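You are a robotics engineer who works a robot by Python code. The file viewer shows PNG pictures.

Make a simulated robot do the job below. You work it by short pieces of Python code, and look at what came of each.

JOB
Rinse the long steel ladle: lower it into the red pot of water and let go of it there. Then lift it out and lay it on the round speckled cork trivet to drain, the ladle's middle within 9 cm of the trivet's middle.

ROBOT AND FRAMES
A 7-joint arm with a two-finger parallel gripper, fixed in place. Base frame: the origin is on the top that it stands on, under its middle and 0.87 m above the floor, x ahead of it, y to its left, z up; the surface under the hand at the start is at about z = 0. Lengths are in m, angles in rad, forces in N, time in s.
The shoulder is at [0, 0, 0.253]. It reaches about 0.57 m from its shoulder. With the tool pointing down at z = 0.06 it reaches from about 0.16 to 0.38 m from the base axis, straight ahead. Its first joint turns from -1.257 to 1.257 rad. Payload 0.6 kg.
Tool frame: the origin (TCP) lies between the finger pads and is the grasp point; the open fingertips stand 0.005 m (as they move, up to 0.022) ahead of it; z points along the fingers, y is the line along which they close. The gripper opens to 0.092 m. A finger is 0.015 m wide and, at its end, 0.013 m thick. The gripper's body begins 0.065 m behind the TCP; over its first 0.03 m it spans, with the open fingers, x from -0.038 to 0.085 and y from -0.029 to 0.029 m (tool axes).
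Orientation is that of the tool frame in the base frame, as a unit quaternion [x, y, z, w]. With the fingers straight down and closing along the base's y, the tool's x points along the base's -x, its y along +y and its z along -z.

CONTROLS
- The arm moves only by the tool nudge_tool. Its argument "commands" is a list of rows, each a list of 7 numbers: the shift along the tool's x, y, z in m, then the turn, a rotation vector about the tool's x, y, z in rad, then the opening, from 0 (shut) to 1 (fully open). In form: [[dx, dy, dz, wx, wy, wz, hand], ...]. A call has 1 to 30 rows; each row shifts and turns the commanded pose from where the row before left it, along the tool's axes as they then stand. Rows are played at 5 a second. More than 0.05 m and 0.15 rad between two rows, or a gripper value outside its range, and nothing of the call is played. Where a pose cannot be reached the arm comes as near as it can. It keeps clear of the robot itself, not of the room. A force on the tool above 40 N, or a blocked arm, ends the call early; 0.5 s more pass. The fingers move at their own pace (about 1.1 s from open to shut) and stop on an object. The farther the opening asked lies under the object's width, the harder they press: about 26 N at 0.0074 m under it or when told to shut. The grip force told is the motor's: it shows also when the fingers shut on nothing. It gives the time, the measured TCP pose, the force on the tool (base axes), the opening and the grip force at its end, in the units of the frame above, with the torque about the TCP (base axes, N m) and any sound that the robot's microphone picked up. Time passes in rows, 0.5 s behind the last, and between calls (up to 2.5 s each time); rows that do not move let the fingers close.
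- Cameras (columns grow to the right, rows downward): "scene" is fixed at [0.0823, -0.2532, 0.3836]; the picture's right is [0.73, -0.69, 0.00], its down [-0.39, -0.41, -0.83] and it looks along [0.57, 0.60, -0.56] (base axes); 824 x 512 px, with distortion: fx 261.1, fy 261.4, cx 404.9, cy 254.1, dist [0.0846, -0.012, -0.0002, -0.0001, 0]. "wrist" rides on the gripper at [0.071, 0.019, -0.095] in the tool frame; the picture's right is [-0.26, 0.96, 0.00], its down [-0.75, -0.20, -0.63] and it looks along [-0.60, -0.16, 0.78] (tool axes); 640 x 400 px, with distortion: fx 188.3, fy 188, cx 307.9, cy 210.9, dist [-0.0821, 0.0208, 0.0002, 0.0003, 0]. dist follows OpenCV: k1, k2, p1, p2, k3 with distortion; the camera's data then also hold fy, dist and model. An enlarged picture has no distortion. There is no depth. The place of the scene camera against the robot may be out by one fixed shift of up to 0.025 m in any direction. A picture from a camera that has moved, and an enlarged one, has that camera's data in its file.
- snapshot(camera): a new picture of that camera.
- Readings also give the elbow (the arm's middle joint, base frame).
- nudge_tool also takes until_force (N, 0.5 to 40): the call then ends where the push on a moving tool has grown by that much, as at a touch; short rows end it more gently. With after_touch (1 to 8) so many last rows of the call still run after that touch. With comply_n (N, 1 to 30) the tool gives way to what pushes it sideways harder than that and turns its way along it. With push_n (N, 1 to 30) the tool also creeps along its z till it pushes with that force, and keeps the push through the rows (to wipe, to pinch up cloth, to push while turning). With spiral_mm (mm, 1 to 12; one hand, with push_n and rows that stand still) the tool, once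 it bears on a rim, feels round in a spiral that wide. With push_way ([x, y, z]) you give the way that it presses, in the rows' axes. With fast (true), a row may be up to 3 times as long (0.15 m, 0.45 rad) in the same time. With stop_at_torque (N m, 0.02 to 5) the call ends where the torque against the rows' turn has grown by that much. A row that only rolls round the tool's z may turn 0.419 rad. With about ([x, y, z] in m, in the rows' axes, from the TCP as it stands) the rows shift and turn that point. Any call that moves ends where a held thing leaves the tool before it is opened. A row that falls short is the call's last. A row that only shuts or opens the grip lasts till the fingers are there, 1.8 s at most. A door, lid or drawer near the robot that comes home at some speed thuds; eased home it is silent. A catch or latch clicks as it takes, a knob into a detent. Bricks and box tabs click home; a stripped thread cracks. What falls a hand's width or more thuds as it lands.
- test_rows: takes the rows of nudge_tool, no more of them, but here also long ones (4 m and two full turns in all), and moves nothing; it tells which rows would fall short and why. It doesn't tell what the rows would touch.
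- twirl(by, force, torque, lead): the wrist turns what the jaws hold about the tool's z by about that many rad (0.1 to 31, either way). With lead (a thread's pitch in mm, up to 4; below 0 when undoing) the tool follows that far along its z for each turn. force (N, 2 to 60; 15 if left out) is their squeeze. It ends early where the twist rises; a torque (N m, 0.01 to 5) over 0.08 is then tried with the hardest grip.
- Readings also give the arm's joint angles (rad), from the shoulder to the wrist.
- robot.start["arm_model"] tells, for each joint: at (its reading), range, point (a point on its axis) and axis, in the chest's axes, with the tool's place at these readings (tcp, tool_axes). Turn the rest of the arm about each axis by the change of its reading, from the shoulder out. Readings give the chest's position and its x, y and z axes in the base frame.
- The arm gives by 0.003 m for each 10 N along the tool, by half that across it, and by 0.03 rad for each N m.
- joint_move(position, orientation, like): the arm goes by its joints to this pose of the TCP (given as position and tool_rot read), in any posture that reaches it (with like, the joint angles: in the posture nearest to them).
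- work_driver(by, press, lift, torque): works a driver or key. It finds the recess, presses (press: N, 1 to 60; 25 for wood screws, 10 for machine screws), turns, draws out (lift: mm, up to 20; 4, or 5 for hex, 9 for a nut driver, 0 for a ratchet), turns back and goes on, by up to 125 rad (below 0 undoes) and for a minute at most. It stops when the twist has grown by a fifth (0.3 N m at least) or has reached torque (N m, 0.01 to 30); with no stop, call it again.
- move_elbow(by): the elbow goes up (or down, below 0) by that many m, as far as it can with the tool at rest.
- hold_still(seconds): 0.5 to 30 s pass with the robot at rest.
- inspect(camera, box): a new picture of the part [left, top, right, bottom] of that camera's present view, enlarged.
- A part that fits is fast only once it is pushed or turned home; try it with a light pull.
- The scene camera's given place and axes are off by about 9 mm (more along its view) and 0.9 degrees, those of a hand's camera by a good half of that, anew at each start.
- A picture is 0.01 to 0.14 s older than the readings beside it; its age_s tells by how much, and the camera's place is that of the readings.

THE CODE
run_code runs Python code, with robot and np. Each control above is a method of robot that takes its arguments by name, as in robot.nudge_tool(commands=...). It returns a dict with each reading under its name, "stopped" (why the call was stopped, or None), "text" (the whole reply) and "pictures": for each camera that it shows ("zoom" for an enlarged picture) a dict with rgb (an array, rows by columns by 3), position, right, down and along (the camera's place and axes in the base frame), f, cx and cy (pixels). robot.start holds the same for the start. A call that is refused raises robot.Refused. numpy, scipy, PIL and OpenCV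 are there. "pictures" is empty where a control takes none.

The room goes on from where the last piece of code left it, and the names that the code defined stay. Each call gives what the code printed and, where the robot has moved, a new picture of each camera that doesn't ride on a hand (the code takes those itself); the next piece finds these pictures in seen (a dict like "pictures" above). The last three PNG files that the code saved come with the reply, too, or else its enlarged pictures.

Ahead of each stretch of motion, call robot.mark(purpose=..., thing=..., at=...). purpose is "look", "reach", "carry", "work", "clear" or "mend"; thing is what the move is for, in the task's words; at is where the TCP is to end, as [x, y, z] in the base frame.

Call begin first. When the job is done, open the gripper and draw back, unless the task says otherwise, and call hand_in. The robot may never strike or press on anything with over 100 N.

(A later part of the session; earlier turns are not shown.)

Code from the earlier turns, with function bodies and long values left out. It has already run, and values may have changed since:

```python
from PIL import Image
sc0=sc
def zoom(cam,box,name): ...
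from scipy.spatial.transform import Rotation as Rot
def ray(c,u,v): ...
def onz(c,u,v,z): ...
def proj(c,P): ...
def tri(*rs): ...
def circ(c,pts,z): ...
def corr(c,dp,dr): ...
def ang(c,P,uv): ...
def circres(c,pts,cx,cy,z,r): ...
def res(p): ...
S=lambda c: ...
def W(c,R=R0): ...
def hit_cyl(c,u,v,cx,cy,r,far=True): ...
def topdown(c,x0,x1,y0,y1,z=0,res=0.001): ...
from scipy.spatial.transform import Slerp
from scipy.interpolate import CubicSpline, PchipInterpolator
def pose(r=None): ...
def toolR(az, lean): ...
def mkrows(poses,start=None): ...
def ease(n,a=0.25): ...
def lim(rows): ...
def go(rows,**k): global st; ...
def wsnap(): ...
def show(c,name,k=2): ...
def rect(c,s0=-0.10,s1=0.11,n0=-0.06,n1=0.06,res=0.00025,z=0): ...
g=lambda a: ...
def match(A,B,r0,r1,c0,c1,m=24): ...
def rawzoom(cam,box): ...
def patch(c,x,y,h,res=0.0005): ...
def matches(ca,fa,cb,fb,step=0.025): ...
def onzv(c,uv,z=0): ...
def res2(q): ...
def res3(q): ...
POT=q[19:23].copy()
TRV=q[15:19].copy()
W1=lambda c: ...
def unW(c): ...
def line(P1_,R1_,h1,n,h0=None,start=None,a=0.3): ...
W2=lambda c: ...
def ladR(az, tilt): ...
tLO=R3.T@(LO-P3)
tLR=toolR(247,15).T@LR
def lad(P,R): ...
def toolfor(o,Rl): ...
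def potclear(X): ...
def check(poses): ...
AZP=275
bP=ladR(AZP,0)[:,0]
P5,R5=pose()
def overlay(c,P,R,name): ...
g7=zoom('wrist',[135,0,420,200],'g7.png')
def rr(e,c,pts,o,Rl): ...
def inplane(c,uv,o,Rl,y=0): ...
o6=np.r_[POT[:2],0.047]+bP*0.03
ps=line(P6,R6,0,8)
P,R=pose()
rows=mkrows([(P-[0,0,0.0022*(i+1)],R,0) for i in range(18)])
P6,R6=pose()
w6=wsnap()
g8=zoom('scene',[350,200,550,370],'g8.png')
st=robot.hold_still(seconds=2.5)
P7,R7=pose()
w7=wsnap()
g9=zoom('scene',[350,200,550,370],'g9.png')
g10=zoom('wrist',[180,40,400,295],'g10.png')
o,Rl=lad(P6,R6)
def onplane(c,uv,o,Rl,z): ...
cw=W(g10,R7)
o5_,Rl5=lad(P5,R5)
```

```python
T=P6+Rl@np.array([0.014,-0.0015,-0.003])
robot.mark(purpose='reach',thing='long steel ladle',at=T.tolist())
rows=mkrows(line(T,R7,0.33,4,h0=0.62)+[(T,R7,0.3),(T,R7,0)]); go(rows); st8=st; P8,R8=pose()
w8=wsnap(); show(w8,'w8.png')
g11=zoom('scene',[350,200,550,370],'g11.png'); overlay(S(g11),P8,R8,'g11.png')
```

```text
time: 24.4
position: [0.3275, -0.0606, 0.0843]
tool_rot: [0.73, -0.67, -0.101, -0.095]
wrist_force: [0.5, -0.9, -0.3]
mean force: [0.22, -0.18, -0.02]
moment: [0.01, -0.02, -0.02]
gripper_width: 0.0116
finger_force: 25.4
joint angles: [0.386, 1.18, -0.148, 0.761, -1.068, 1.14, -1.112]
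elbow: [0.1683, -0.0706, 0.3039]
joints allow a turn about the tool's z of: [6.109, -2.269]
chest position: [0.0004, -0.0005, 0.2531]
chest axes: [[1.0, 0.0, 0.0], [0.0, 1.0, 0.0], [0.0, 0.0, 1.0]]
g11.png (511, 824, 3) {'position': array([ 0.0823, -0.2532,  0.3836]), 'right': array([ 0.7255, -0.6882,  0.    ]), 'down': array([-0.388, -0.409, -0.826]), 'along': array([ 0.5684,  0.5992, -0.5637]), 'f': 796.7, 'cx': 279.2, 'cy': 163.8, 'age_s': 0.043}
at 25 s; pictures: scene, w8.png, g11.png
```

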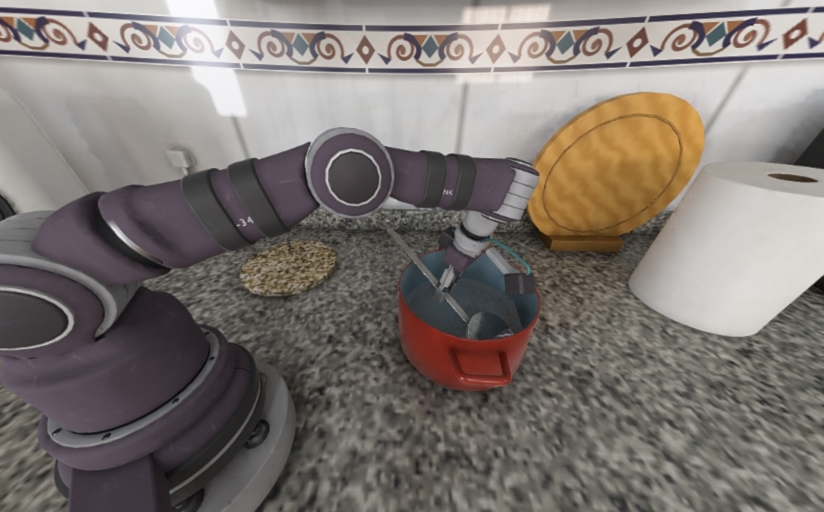

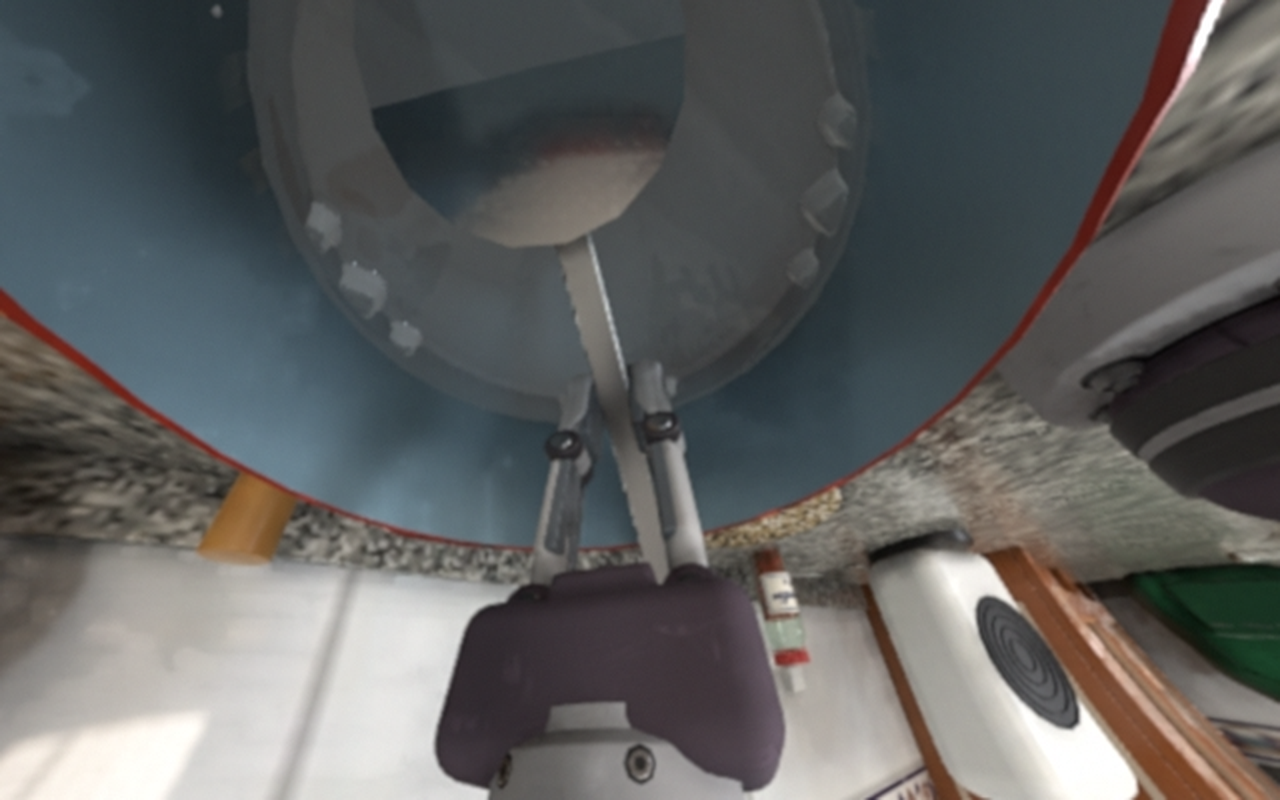

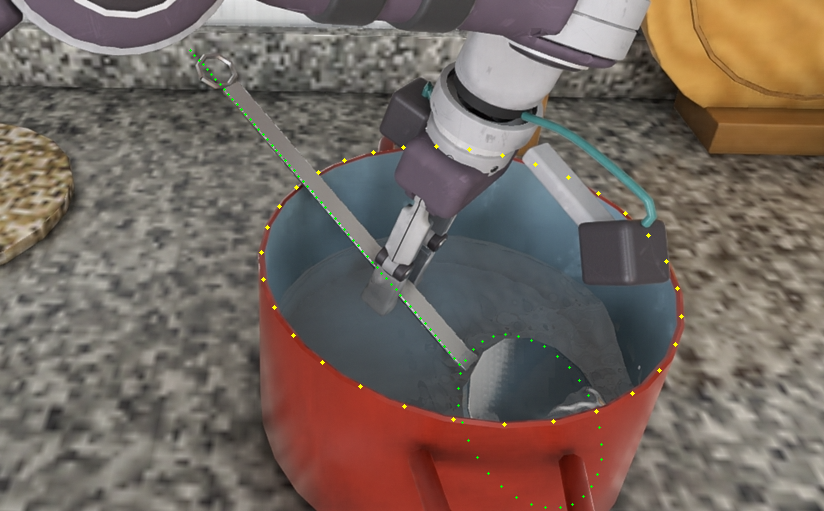

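```python
tLO=tLO+tLR@np.array([0.003,0,0.001])
o8,Rl8=lad(P8,R8); print(o8,(o8[:2]-POT[:2])@bP[:2])
o9=np.r_[POT[:2],0.125]+bP*0.005
P9,R9=toolfor(o9,ladR(AZP,31))
ps=line(P9,R9,0,12,a=0.35); check(ps); rows=mkrows(ps); print(lim(rows))
t=robot.test_rows(commands=rows)['text']; print(t)
if 'every row' in t:
    robot.mark(purpose='carry',thing='long steel ladle',at=P9.tolist())
    go(rows); st=robot.hold_still(seconds=1.5); print(st['text']); P9,R9=pose()
    w9=wsnap(); show(w9,'w9.png')
    g12=zoom('scene',[340,130,560,390],'g12.png'); overlay(S(g12),P9,R9,'g12.png')
```

```text
[ 0.334  -0.1342  0.009 ] 0.041277770527810335
[ 0.3275 -0.06    0.0861] bowl 0.003 low -0.011 handle 0.0
[ 0.3275 -0.0584  0.0914] bowl 0.005 low -0.006 handle 0.0
[ 0.3275 -0.0556  0.1002] bowl 0.007 low 0.003 handle 0.005
[ 0.3275 -0.0517  0.1126] bowl 0.011 low 0.015 handle 0.013
[ 0.3274 -0.0471  0.1275] bowl 0.016 low 0.03 handle 0.024
[ 0.3274 -0.0424  0.1424] bowl 0.021 low 0.045 handle 0.034
[ 0.3274 -0.0378  0.1572] bowl 0.025 low 0.06 handle 0.044
[ 0.3274 -0.0331  0.1721] bowl 0.03 low 0.075 handle 0.055
[ 0.3273 -0.0293  0.1845] bowl 0.034 low 0.087 handle 0.063
[ 0.3273 -0.0265  0.1933] bowl 0.038 low 0.096 handle 0.07
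[ 0.3273 -0.0248  0.1986] bowl 0.042 low 0.101 handle 0.073
[ 0.3273 -0.0243  0.2004] bowl 0.043 low 0.103 handle 0.074
(12, np.float64(0.015577596552374465), np.float64(0.0005283741797532736))
every row is in reach
time: 27.4
position: [0.3281, -0.0242, 0.1994]
tool_rot: [0.73, -0.67, -0.102, -0.095]
wrist_force: [0.9, -0.1, -0.4]
moment: [0.06, -0.02, 0.02]
gripper_width: 0.0116
finger_force: 25.7
joint angles: [0.449, 0.944, 0.405, 0.688, -0.794, 1.651, -1.054]
elbow: [0.1549, -0.0631, 0.3455]
joints allow a turn about the tool's z of: [5.76, -2.269]
chest position: [0.0004, -0.0005, 0.2531]
chest axes: [[1.0, 0.0, 0.0], [0.0, 1.0, 0.0], [0.0, 0.0, 1.0]]
time: 28.9
position: [0.3281, -0.0242, 0.1994]
tool_rot: [0.73, -0.67, -0.102, -0.095]
wrist_force: [-0.4, 0.0, -0.7]
mean force: [0.04, 0.27, -0.64]
moment: [0.05, 0.01, -0.03]
gripper_width: 0.0116
finger_force: 25.9
joint angles: [0.45, 0.944, 0.405, 0.688, -0.794, 1.649, -1.054]
elbow: [0.1542, -0.0646, 0.3483]
chest position: [0.0004, -0.0005, 0.2531]
chest axes: [[1.0, 0.0, 0.0], [0.0, 1.0, 0.0], [0.0, 0.0, 1.0]]
g12.png (511, 824, 3) {'position': array([ 0.0823, -0.2532,  0.3836]), 'right': array([ 0.7255, -0.6882,  0.    ]), 'down': array([-0.388 , -0.409 , -0.8259]), 'along': array([ 0.5684,  0.5992, -0.5637]), 'f': 524.9, 'cx': 325.0, 'cy': 244.1, 'age_s': 0.03}
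at 29 s; pictures: scene, w9.png, g12.png
```

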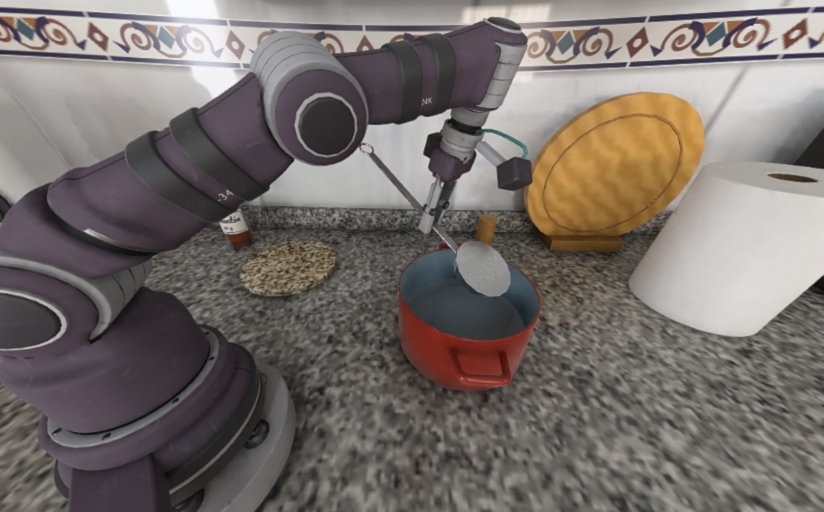

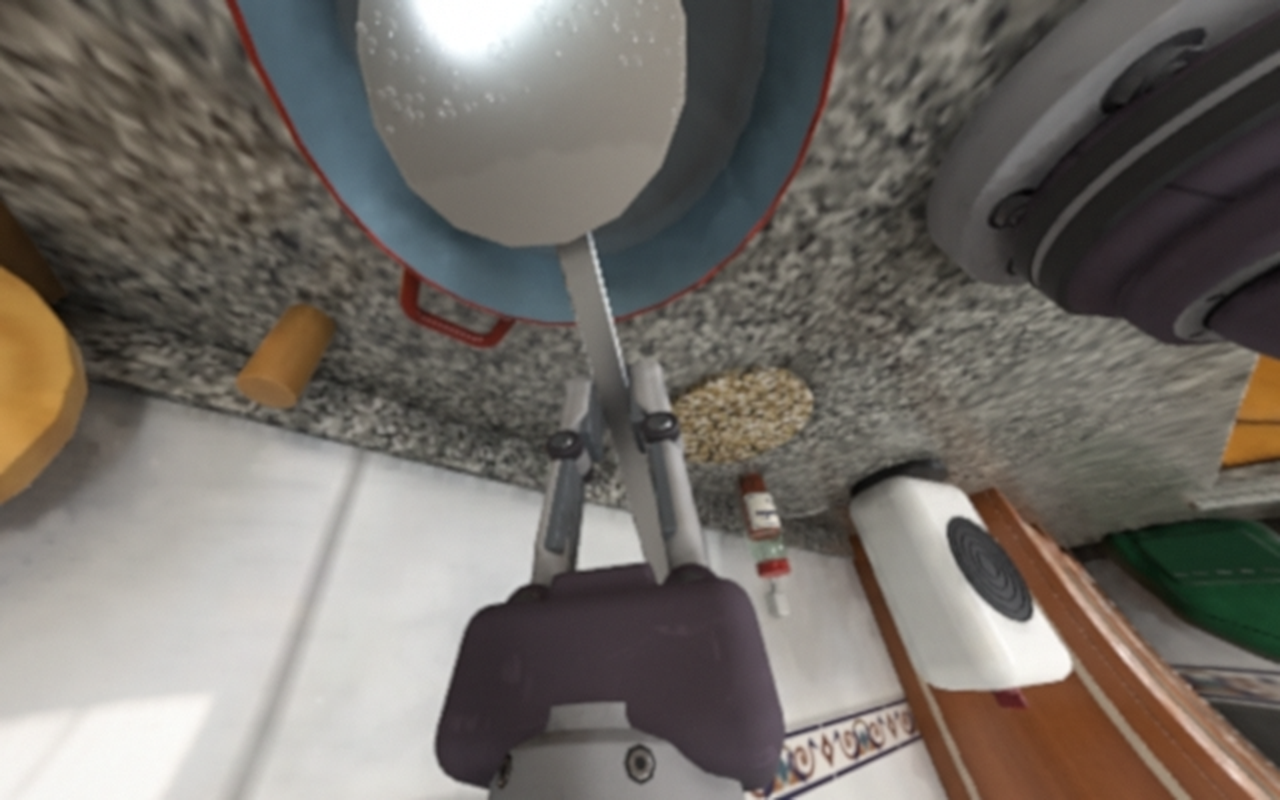

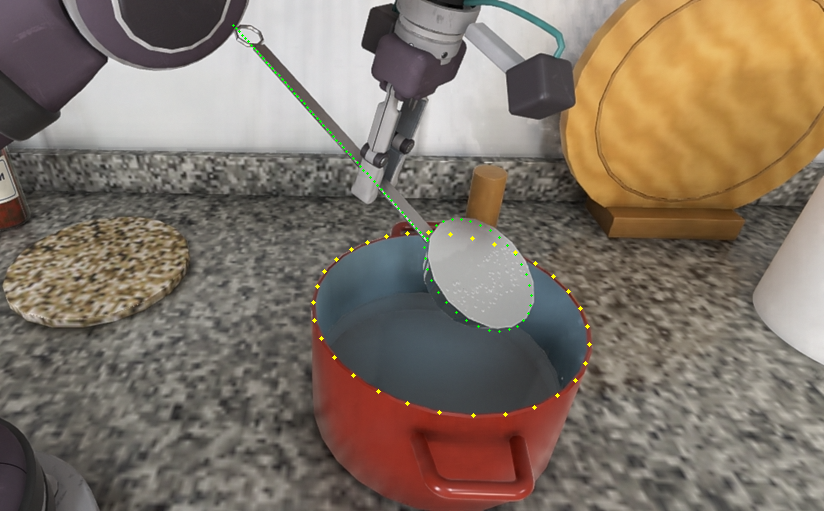

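```python
print('appliance',[onz(w9,u/2,v/2,0) for u,v in [(852,490),(900,463),(945,465)]],'jar',onz(w9,752/2,482/2,0),'trivet',onz(w9,742/2,412/2,0.012))
AZT=340; bT=ladR(AZT,0)[:,0]
oT=np.r_[TRV[:2],0.026]+bT*0.054
o9,Rl9=lad(P9,R9)
zf_=PchipInterpolator([0,0.12,0.3,0.5,0.75,1],[o9[2],0.146,0.152,0.14,0.095,oT[2]])
hf=PchipInterpolator([0,0.12,0.5,0.8,0.92,1],[0,0.08,0.56,0.93,0.993,1])
tf=PchipInterpolator([0,0.35,0.75,1],[31,14,1,0])
poses=[]
for s in ease(22,0.28):
    h=float(hf(s)); o=o9+(oT-o9)*h; o[2]=zf_(s)
    poses.append((*toolfor(o,ladR(AZP+(AZT-AZP)*h,float(tf(s)))),0))
check(poses); rows=mkrows(poses); print(lim(rows)); print(robot.test_rows(commands=rows+[[0,0,0.02,0,0,0,0]])['text'])
```

```text
appliance [array([-0.0565,  0.5924,  0.    ]), array([-0.109 ,  0.4984,  0.    ]), array([-0.2106,  0.5369,  0.    ])] jar [0.1549 0.4881 0.    ] trivet [0.2017 0.2536 0.012 ]
[ 0.3276 -0.0229  0.2003] bowl 0.044 low 0.103 handle 0.074
[ 0.3262 -0.0188  0.2029] bowl 0.049 low 0.108 handle 0.074
[ 0.3235 -0.0117  0.2069] bowl 0.057 low 0.114 handle 0.075
[ 0.3192 -0.0009  0.2111] bowl 0.06 low 0.123 handle 0.075
[0.3127 0.0143 0.2125] bowl 0.058 low 0.129 handle 0.071
[0.3027 0.0361 0.2112] bowl 0.051 low 0.134 handle 0.065
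[0.289  0.0638 0.2088] bowl 0.043 low 0.138 handle 0.065
[0.2737 0.0931 0.205 ] bowl 0.036 low 0.14 handle 0.076
[0.2578 0.1225 0.1988] bowl 0.033 low 0.14 handle 0.095
[0.242  0.1506 0.1901] bowl 0.042 low 0.138 handle 0.119
[0.2275 0.1762 0.1803] bowl 0.065 low 0.134 handle 0.143
[0.2132 0.2009 0.1684] bowl 0.092 low 0.128 handle 0.169
[0.199  0.2259 0.1538] bowl 0.122 low 0.119 handle 0.197
[0.1864 0.2487 0.1381] bowl 0.153 low 0.107 handle 0.225
[0.1765 0.2675 0.1229] bowl 0.179 low 0.094 handle 0.248
[0.1698 0.2807 0.1073] bowl 0.198 low 0.079 handle 0.266
[0.1654 0.2897 0.0919] bowl 0.211 low 0.064 handle 0.277
[0.1634 0.2938 0.0783] bowl 0.217 low 0.051 handle 0.283
[0.1629 0.295  0.0673] bowl 0.218 low 0.041 handle 0.284
[0.1626 0.2955 0.0592] bowl 0.219 low 0.033 handle 0.285
[0.1625 0.2956 0.0543] bowl 0.219 low 0.028 handle 0.285
[0.1625 0.2956 0.0526] bowl 0.219 low 0.026 handle 0.285
(22, np.float64(0.03400362267678808), np.float64(0.10963444073577525))
every row is in reach
at 29 s; pictures: scene
```

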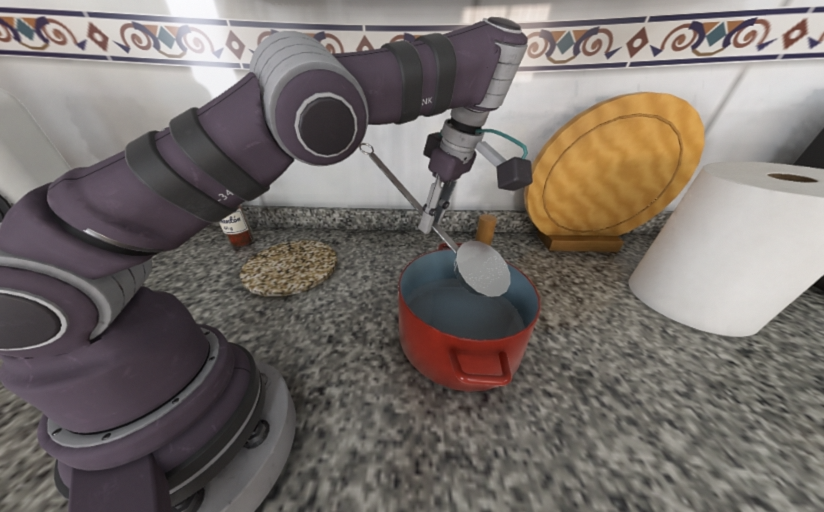

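```python
robot.mark(purpose='carry',thing='long steel ladle',at=(poses[-1][0]-[0,0,0.013]).tolist())
go(rows); P10,R10=pose(); print(lad(P10,R10))
w10=wsnap(); show(w10,'w10.png')
g13=zoom('scene',[140,190,360,320],'g13.png'); overlay(S(g13),P10,R10,'g13.png')
```

```text
time: 33.8
position: [0.1596, 0.2953, 0.0545]
tool_rot: [0.977, -0.17, 0.128, 0.022]
wrist_force: [-0.1, -0.6, -1.1]
moment: [0.03, 0.08, 0.01]
gripper_width: 0.0116
finger_force: 26.0
joint angles: [-1.192, 1.045, 0.199, 1.196, 0.654, 0.813, -2.005]
elbow: [0.0602, 0.166, 0.3316]
joints allow a turn about the tool's z of: [5.585, -1.047]
chest position: [0.0004, -0.0005, 0.2531]
chest axes: [[1.0, 0.0, 0.0], [0.0, 1.0, 0.0], [0.0, 0.0, 1.0]]
(array([0.2557, 0.2609, 0.0277]), array([[ 0.9412,  0.3377,  0.0011],
       [-0.3377,  0.9412, -0.001 ],
       [-0.0013,  0.0005,  1.    ]]))
g13.png (511, 824, 3) {'position': array([ 0.0823, -0.2532,  0.3836]), 'right': array([ 0.7255, -0.6882,  0.    ]), 'down': array([-0.388 , -0.409 , -0.8259]), 'along': array([ 0.5684,  0.5992, -0.5637]), 'f': 1035.2, 'cx': 992.5, 'cy': 251.8, 'age_s': 0.03}
at 34 s; pictures: scene, w10.png, g13.png
```

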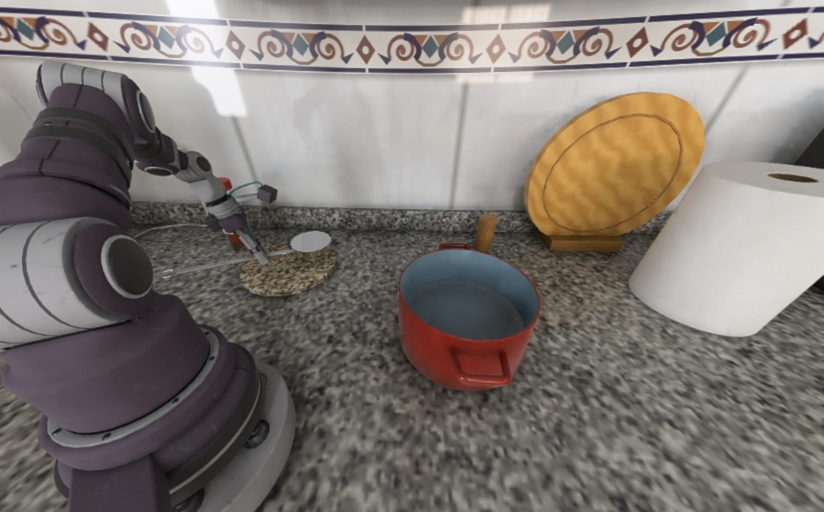

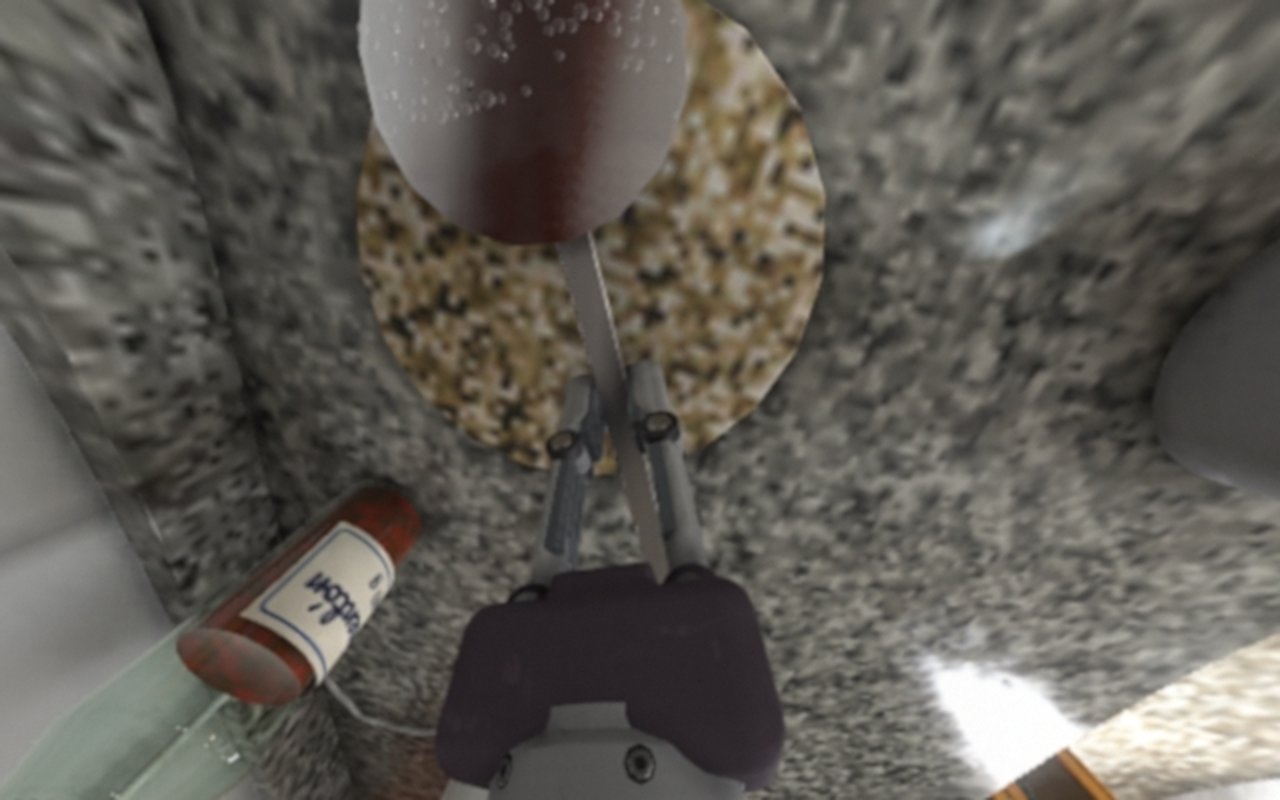

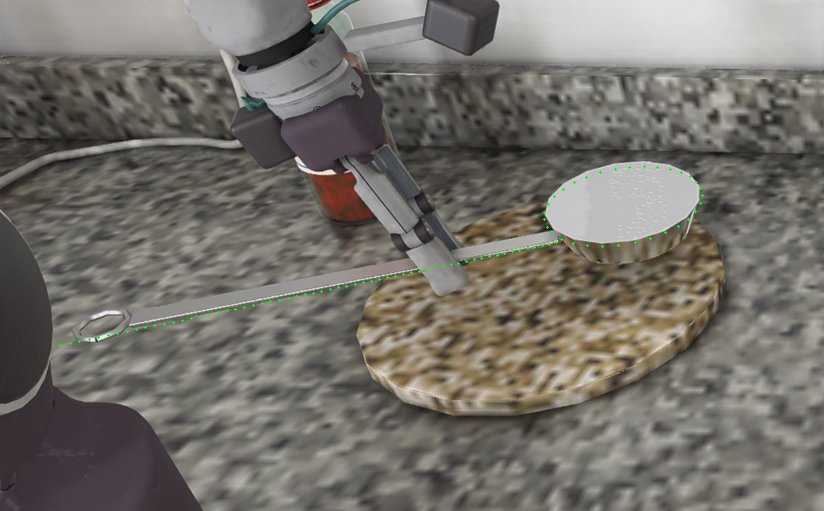

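```python
tw=[(357,210),(372,310),(410,390),(480,445),(540,470),(610,475),(705,447),(760,403),(805,330),(826,230),(812,130),(770,55)]
tc=circ(w10,[(u/2,v/2) for u,v in tw],0.012); print(tc)
o,Rl=lad(P10,R10); print('bowl off',np.linalg.norm(o[:2]-tc[0][:2]),'middle off',np.linalg.norm((o-0.111*Rl[:,0])[:2]-tc[0][:2]))
if np.linalg.norm(tc[0][:2]-TRV[:2])<0.015:
    robot.mark(purpose='carry',thing='long steel ladle',at=(P10-[0,0,0.017]).tolist())
    dz=np.cumsum([0.003,0.004,0.003]+[0.0016]*9)
    go(mkrows([(P10-[0,0,d],R10,0) for d in dz]),until_force=1.8); P11,R11=pose(); print(lad(P11,R11)[0])
    g14=zoom('scene',[225,215,345,300],'g14.png')
```

```text
(array([0.21  , 0.2809, 0.0997]), np.float64(0.0010348964771002384))
bowl off 0.049827548084612205 middle off 0.06138803639918127
time: 36.4
position: [0.16, 0.2958, 0.0367]
tool_rot: [0.977, -0.17, 0.129, 0.022]
wrist_force: [-0.2, 0.0, -0.4]
moment: [-0.01, 0.01, 0.02]
gripper_width: 0.0116
finger_force: 25.5
joint angles: [-1.154, 1.122, 0.293, 1.164, 0.742, 0.737, -2.058]
elbow: [0.066, 0.168, 0.3159]
joints allow a turn about the tool's z of: [5.585, -1.047]
chest position: [0.0004, -0.0005, 0.2531]
chest axes: [[1.0, 0.0, 0.0], [0.0, 1.0, 0.0], [0.0, 0.0, 1.0]]
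stopped in row 10: the force on the tool changed by as much as was asked; the commanded pose now lies on the row's line, as far along as the tool got
[0.2561 0.2613 0.0101]
g14.png (511, 824, 3) {'position': array([ 0.0823, -0.2532,  0.3836]), 'right': array([ 0.7255, -0.6882,  0.    ]), 'down': array([-0.388, -0.409, -0.826]), 'along': array([ 0.5684,  0.5992, -0.5637]), 'f': 1581.2, 'cx': 1118.3, 'cy': 234.9, 'age_s': 0.023}
at 36 s; pictures: scene, g14.png
```

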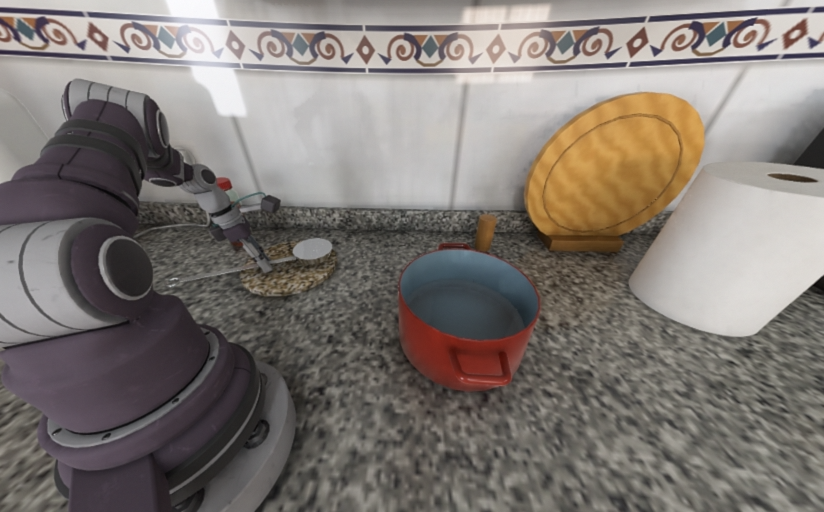

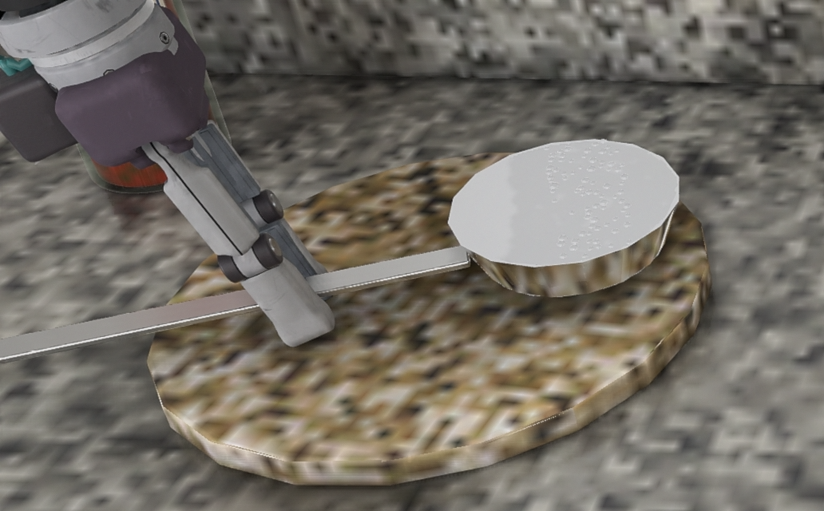

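```python
END=P11+np.array([0.01,-0.05,0.19])
ps=[(P11,R11,0.5)]
for s in ease(11,0.35):
    ps.append((P11+np.array([0.01*s*s,-0.05*s*s,0.19*s]),R11,min(1,0.5+1.2*s)))
rows=mkrows(ps); t=robot.test_rows(commands=rows)['text']; print(lim(rows),t)
if 'every row' in t:
    robot.mark(purpose='clear',thing='long steel ladle',at=END.tolist())
    go(rows); P12,R12=pose()
    w12=wsnap(); show(w12,'w12.png')
    g15=zoom('scene',[150,190,350,310],'g15.png')
```

```text
(12, np.float64(0.028073441071422473), np.float64(0.0)) would fall short: row 12 (row 12: joint 1, 5 at its end (1 is at the shoulder); short by 0.005 m and 0.0 rad; no clear posture reaches the last pose from here; it does with the tool turned by [0.244, -0.087, 0.07] rad about the base axes)
at 36 s; pictures: scene
```

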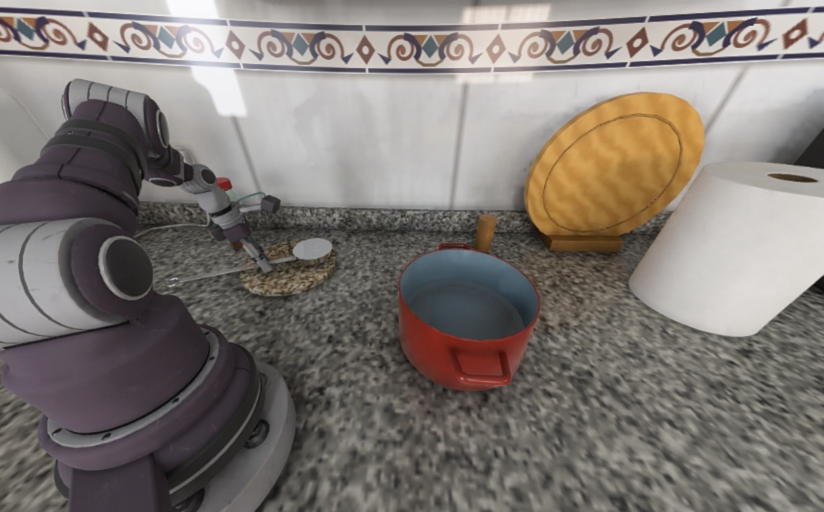

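```python
END=P11+np.array([0.025,-0.06,0.18])
ps=[(P11,R11,0.5)]
sl=Slerp([0,1],Rot.from_matrix([R11,toolR(335,3)]))
for s in ease(11,0.35):
    ps.append((P11+np.array([0.025*s*s,-0.06*s*s,0.18*s]),sl(min(s,1)).as_matrix(),min(1,0.5+1.2*s)))
rows=mkrows(ps); t=robot.test_rows(commands=rows)['text']; print(lim(rows),t)
if 'every row' in t:
    robot.mark(purpose='clear',thing='long steel ladle',at=END.tolist())
    go(rows); P12,R12=pose()
    w12=wsnap(); show(w12,'w12.png')
    g15=zoom('scene',[150,190,350,310],'g15.png')
```

```text
(12, np.float64(0.02770944982353774), np.float64(0.03202451798295876)) every row is in reach
time: 40.0
position: [0.1872, 0.2344, 0.2158]
tool_rot: [0.976, -0.217, 0.025, 0.005]
wrist_force: [-0.5, -0.7, -0.8]
moment: [-0.02, 0.0, 0.0]
gripper_width: 0.0917
finger_force: 0.1
joint angles: [-0.944, 0.525, 0.14, 1.199, 0.675, 1.377, -2.306]
elbow: [0.0676, 0.094, 0.4054]
joints allow a turn about the tool's z of: [6.109, -2.443]
chest position: [0.0004, -0.0005, 0.2531]
chest axes: [[1.0, 0.0, 0.0], [0.0, 1.0, 0.0], [0.0, 0.0, 1.0]]
g15.png (511, 824, 3) {'position': array([ 0.0823, -0.2532,  0.3836]), 'right': array([ 0.7255, -0.6882,  0.    ]), 'down': array([-0.388, -0.409, -0.826]), 'along': array([ 0.5684,  0.5992, -0.5637]), 'f': 1121.9, 'cx': 1044.0, 'cy': 272.6, 'age_s': 0.023}
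at 40 s; pictures: scene, w12.png, g15.png
```

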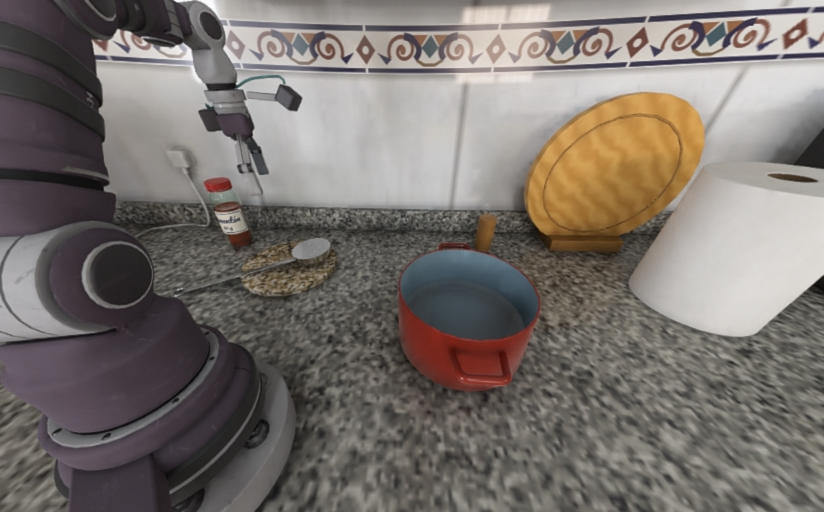

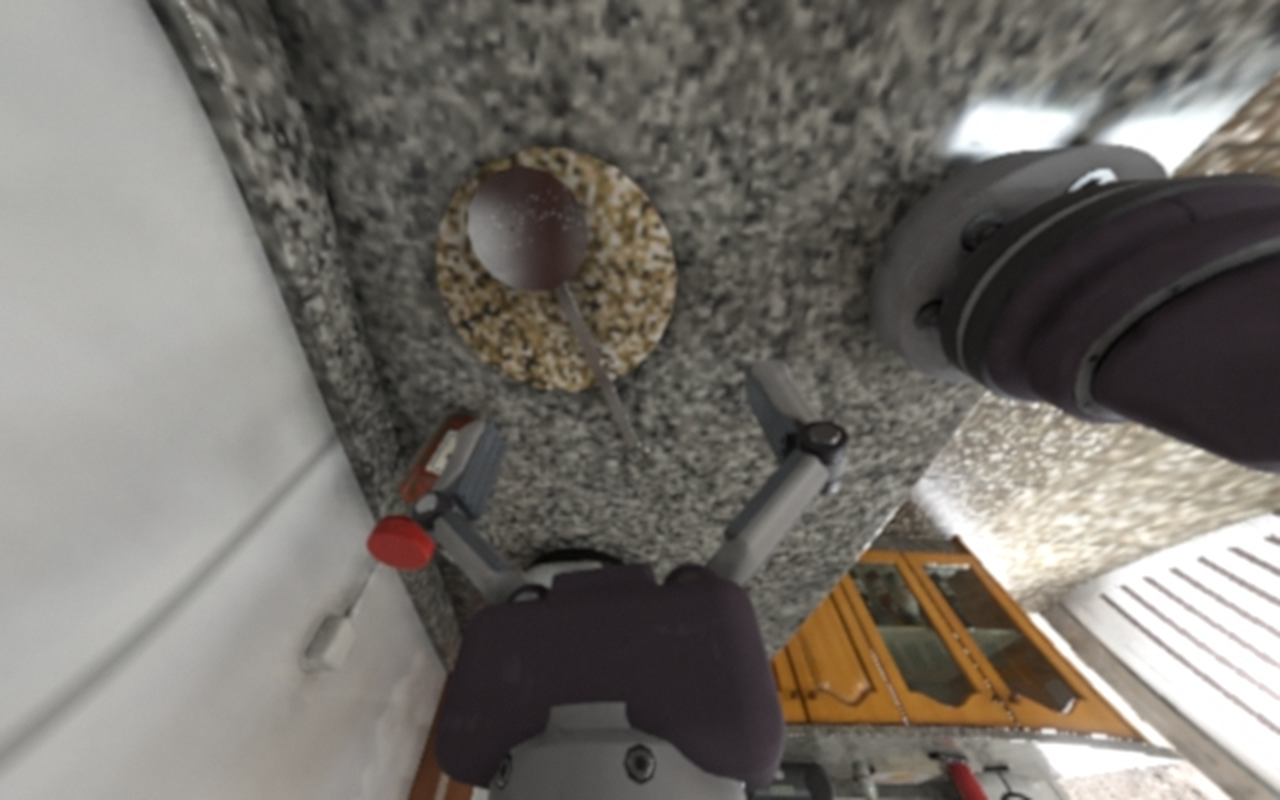

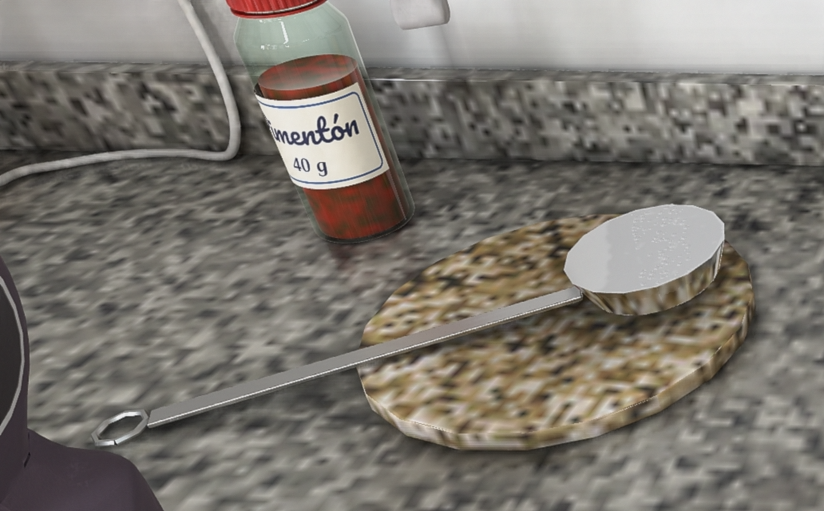

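```python
g16=zoom('wrist',[200,60,360,240],'g16.png')
ring,e=tri(ray(S(g15),120,428),ray(w12,321,228)); print('ring',ring,e)
bw,e=tri(ray(S(g15),645,249),ray(w12,263.5,114)); print('bowl',bw,e)
u=(bw-ring)/np.linalg.norm(bw-ring); mid=((bw+u*0.042)+(ring-u*0.012))/2
print('middle',mid,'to trivet middle',np.linalg.norm(mid[:2]-tc[0][:2]),'bowl to trivet middle',np.linalg.norm(bw[:2]-tc[0][:2]))
a=seen['scene']['rgb'].astype(int); d=np.abs(a-sc0['rgb'].astype(int)).max(2)
Image.fromarray(np.clip(d*3,0,255).astype(np.uint8)).save('diff.png')
```

```text
g16.png (397, 640, 3) {'position': array([0.2382, 0.1875, 0.314 ]), 'right': array([-0.6462, -0.7632, -0.0124]), 'down': array([-0.6234,  0.5184,  0.5854]), 'along': array([-0.4403,  0.386 , -0.8107]), 'f': 389.4, 'cx': 382.6, 'cy': 334.8, 'age_s': 0.027}
ring [0.0182 0.3374 0.0073] [np.float64(0.0008403438839940526), np.float64(0.000840343883994041)]
bowl [0.254  0.2575 0.0409] [np.float64(0.0029308585302565953), np.float64(0.0029308585302567102)]
middle [0.1502 0.2927 0.0261] to trivet middle 0.06099721129821225 bowl to trivet middle 0.049817997320065775
at 40 s; pictures: g16.png, diff.png
```

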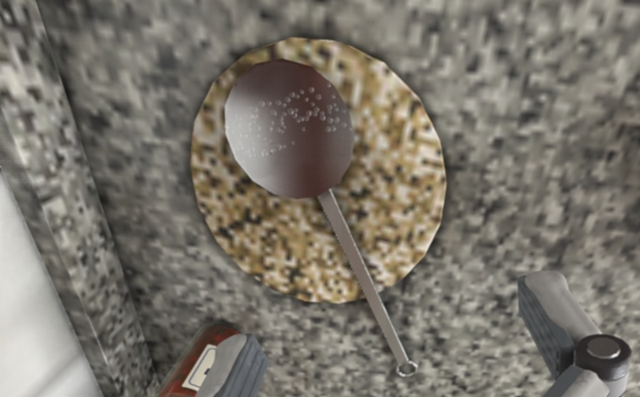

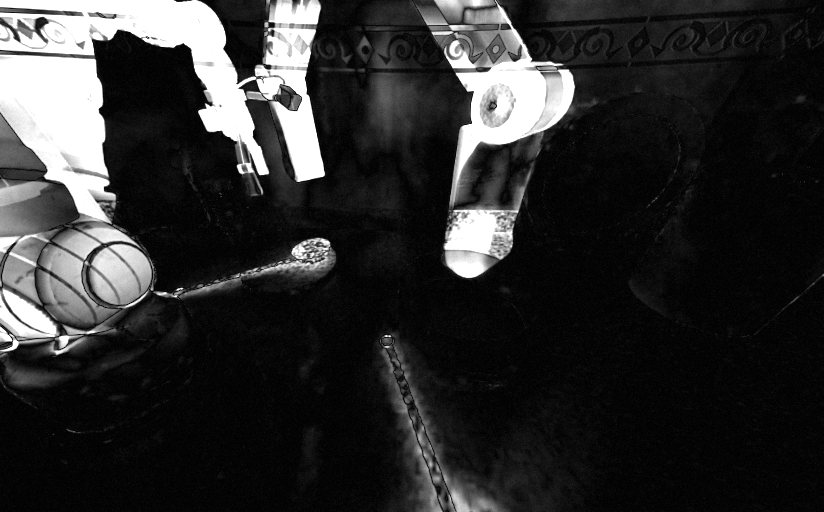

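Request:
hand_in()

```text
Handed in.
```

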